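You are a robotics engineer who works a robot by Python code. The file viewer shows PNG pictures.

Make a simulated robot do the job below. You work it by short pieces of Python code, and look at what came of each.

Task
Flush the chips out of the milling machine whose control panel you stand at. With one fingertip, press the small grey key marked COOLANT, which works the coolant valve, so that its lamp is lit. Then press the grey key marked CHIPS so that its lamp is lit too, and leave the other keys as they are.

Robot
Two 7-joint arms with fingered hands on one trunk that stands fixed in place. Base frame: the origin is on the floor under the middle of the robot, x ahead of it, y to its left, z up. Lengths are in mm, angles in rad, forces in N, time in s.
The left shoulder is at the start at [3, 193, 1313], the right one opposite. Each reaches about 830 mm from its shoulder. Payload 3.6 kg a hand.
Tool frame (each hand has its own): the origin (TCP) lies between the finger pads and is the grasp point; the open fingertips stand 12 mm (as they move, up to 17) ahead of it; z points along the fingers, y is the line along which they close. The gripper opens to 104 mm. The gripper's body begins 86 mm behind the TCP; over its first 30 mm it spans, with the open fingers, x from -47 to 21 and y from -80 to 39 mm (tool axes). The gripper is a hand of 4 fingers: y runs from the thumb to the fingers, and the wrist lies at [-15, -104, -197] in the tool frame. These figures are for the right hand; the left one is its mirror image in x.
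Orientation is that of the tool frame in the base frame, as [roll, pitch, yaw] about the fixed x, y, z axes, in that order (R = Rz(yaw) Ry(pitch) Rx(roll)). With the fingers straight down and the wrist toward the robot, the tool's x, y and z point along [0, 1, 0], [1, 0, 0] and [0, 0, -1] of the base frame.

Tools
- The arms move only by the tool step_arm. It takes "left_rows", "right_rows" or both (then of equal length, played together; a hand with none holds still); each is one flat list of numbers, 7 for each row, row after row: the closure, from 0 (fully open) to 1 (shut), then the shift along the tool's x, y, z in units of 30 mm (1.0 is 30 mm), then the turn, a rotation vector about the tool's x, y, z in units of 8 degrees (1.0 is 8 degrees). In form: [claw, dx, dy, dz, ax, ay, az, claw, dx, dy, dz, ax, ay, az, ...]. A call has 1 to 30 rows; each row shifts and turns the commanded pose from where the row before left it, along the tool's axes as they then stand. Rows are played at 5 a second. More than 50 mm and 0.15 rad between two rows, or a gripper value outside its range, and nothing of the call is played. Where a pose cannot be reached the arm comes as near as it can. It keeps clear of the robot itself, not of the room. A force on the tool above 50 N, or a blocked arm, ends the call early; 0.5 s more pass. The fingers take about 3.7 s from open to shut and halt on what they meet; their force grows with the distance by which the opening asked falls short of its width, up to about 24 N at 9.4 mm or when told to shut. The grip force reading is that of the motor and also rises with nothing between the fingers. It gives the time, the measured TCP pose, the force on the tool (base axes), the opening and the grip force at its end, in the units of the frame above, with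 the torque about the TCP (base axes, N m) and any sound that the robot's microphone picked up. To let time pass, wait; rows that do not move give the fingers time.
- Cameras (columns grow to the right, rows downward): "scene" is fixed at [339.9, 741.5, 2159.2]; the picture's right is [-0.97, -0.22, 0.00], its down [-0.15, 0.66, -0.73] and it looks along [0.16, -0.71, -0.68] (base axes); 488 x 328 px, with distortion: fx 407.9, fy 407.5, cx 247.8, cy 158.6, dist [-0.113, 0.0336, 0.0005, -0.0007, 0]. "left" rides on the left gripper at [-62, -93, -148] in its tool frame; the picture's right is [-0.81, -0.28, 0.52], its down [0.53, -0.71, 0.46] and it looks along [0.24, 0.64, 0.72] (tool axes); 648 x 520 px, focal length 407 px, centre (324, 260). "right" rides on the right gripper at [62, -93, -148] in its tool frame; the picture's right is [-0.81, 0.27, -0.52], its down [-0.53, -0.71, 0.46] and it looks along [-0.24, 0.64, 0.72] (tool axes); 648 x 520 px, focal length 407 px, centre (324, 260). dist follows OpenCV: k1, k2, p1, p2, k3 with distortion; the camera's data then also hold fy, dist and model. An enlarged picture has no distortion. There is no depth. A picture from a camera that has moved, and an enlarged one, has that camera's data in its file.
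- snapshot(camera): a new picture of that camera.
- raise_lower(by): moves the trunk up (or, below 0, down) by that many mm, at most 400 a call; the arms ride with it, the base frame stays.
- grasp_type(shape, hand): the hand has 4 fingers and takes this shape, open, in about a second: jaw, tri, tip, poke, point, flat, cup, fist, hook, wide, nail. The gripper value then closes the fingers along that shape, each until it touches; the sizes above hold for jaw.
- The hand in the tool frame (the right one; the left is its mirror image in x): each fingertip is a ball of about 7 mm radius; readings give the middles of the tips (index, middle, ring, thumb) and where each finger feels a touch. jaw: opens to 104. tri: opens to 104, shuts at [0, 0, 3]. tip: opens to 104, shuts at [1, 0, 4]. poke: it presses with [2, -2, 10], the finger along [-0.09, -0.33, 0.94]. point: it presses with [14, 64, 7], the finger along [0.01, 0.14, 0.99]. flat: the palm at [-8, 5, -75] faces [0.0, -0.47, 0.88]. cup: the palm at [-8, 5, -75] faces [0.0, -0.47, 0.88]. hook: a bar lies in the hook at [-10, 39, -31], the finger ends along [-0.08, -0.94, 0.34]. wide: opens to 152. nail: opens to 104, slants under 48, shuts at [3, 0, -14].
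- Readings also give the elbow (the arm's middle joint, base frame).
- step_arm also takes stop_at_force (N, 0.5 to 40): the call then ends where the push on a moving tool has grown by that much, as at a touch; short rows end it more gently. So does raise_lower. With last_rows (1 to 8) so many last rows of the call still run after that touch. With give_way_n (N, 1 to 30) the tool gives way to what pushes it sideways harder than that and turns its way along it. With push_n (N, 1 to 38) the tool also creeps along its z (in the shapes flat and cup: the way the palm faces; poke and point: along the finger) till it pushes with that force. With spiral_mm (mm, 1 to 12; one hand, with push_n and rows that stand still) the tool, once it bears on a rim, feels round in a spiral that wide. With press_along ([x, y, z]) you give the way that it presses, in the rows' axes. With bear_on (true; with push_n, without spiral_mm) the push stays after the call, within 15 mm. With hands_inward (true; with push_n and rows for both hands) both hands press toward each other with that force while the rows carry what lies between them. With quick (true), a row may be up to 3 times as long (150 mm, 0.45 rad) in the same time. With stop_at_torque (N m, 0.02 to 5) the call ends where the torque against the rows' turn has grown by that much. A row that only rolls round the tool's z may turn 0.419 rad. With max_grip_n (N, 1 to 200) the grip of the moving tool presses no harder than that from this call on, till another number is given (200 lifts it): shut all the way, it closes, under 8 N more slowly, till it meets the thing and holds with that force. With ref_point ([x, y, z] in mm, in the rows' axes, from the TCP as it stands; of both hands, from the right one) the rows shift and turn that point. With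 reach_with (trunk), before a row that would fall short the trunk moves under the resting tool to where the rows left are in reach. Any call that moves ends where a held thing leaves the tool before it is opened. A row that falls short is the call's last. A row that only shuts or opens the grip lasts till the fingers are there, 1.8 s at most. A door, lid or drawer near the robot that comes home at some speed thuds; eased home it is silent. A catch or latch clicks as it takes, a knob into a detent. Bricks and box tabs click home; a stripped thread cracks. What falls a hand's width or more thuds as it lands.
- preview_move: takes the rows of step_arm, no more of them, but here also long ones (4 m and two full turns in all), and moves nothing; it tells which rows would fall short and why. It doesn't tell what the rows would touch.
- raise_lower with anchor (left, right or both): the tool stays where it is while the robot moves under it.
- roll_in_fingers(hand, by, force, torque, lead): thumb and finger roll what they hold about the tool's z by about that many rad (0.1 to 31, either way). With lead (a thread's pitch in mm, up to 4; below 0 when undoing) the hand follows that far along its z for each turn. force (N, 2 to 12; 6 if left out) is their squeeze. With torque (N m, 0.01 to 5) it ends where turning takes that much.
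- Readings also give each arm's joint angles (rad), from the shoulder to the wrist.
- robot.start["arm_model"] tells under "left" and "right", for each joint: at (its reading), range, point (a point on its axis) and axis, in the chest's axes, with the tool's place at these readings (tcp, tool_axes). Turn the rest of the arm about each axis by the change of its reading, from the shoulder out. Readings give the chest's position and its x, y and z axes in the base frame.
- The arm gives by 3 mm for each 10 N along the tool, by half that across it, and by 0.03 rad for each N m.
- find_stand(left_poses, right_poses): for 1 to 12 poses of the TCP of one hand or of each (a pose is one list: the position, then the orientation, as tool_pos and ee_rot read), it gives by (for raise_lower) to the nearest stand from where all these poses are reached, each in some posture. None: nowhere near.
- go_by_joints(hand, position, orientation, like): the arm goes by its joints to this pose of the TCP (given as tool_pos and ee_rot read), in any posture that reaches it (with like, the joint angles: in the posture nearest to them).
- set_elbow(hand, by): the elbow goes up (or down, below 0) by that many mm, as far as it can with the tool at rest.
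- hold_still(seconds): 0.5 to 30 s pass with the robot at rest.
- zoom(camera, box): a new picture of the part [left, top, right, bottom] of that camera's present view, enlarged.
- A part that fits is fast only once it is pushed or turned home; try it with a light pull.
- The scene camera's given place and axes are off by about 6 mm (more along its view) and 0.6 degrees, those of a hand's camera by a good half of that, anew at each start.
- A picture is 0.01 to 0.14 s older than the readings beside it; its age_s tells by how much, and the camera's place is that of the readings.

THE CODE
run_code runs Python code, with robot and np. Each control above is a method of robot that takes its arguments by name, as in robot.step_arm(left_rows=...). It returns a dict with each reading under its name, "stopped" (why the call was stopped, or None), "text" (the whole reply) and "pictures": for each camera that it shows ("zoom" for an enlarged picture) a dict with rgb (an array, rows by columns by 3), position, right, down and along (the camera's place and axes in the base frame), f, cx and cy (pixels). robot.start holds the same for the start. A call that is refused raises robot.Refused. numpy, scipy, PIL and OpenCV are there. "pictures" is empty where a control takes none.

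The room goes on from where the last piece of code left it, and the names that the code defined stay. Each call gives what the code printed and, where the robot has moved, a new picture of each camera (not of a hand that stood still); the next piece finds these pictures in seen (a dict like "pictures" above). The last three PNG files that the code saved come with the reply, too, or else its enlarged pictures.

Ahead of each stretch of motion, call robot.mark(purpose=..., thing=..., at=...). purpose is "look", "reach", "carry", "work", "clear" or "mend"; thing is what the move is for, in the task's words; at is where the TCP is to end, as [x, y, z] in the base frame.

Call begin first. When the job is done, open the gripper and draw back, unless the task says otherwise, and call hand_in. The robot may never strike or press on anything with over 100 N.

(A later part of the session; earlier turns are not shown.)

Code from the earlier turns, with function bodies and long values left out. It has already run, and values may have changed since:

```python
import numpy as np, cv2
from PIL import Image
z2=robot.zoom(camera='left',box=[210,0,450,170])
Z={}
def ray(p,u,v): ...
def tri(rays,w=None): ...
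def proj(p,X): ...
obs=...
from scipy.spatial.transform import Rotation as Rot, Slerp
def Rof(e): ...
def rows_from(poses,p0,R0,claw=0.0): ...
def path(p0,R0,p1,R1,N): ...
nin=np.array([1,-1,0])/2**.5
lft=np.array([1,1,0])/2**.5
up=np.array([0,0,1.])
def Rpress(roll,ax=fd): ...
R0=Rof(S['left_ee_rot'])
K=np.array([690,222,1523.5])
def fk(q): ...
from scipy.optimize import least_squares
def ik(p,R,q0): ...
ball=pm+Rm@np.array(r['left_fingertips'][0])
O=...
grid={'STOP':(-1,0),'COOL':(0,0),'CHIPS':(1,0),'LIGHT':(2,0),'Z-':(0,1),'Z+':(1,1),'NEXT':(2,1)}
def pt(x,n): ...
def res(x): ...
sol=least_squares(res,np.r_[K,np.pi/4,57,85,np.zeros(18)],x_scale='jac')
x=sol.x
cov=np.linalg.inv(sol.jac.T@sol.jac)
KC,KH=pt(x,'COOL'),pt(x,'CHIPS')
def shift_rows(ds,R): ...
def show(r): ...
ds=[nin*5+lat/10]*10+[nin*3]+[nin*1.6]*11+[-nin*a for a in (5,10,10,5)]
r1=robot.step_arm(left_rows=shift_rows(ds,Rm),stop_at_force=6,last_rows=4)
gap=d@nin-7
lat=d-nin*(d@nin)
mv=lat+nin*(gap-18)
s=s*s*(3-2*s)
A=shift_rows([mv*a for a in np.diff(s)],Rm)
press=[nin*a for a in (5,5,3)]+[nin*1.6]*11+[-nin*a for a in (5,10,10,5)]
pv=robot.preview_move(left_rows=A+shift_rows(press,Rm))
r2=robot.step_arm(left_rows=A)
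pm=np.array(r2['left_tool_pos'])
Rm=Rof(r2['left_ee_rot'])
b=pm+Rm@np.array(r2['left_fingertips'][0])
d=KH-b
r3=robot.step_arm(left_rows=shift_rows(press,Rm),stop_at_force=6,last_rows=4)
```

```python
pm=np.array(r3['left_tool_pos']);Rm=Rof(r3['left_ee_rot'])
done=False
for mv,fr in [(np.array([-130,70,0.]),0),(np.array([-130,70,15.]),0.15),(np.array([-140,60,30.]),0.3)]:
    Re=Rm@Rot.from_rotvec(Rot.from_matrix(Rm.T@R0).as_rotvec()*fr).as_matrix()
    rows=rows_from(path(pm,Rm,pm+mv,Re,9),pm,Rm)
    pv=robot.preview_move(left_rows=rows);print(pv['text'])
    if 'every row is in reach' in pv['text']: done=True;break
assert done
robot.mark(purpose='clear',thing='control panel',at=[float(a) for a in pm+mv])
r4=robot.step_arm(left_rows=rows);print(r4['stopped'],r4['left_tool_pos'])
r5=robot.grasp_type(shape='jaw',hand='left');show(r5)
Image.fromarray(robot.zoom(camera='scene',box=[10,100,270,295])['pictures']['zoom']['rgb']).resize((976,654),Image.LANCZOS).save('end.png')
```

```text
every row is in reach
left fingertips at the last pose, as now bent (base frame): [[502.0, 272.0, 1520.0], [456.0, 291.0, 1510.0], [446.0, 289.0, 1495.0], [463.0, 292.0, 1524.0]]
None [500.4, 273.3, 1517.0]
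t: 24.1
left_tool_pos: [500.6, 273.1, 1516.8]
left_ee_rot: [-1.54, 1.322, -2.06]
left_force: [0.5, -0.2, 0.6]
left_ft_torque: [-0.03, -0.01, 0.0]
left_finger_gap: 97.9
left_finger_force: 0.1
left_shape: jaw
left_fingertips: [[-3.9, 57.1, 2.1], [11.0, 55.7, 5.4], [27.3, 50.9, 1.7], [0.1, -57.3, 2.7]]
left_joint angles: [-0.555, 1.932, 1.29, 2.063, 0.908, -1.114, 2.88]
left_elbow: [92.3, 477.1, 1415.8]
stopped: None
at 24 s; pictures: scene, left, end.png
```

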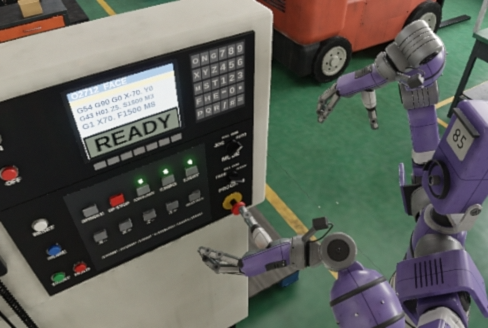

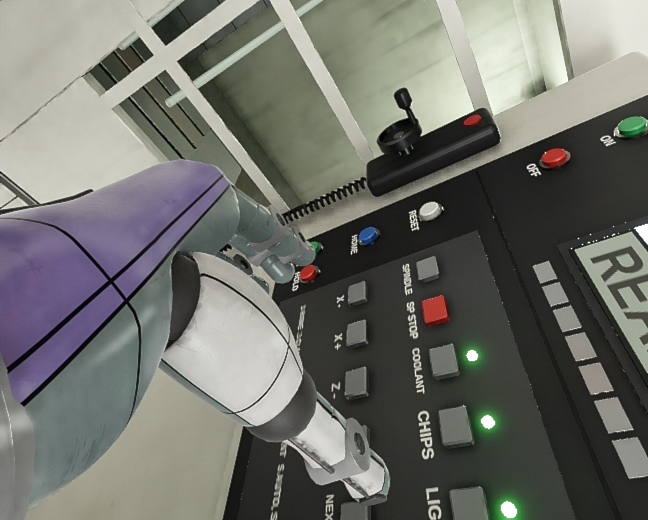

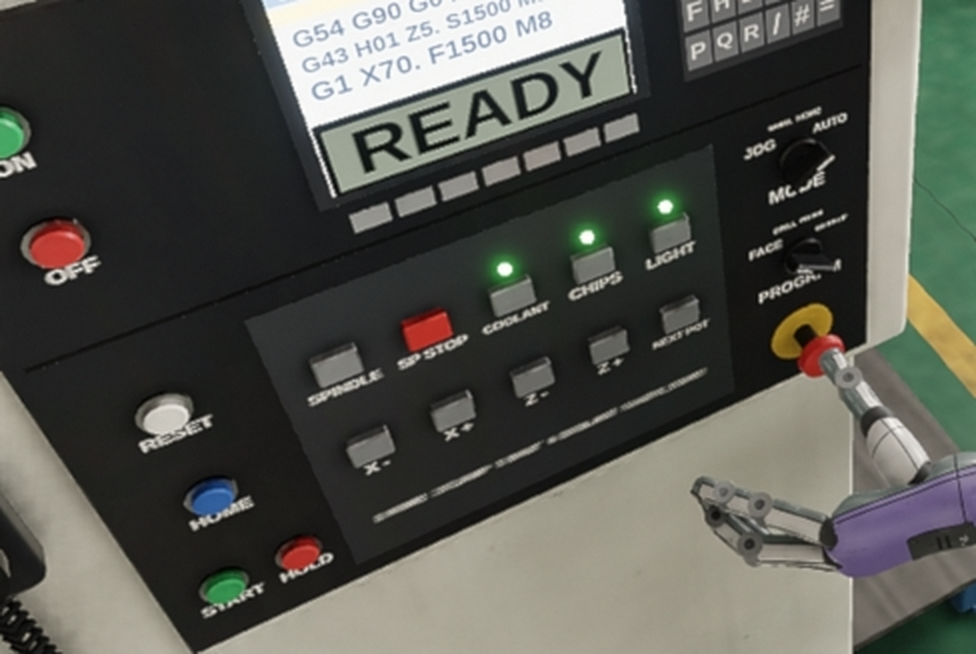

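Request:
hand_in()

```text
Handed in.
```

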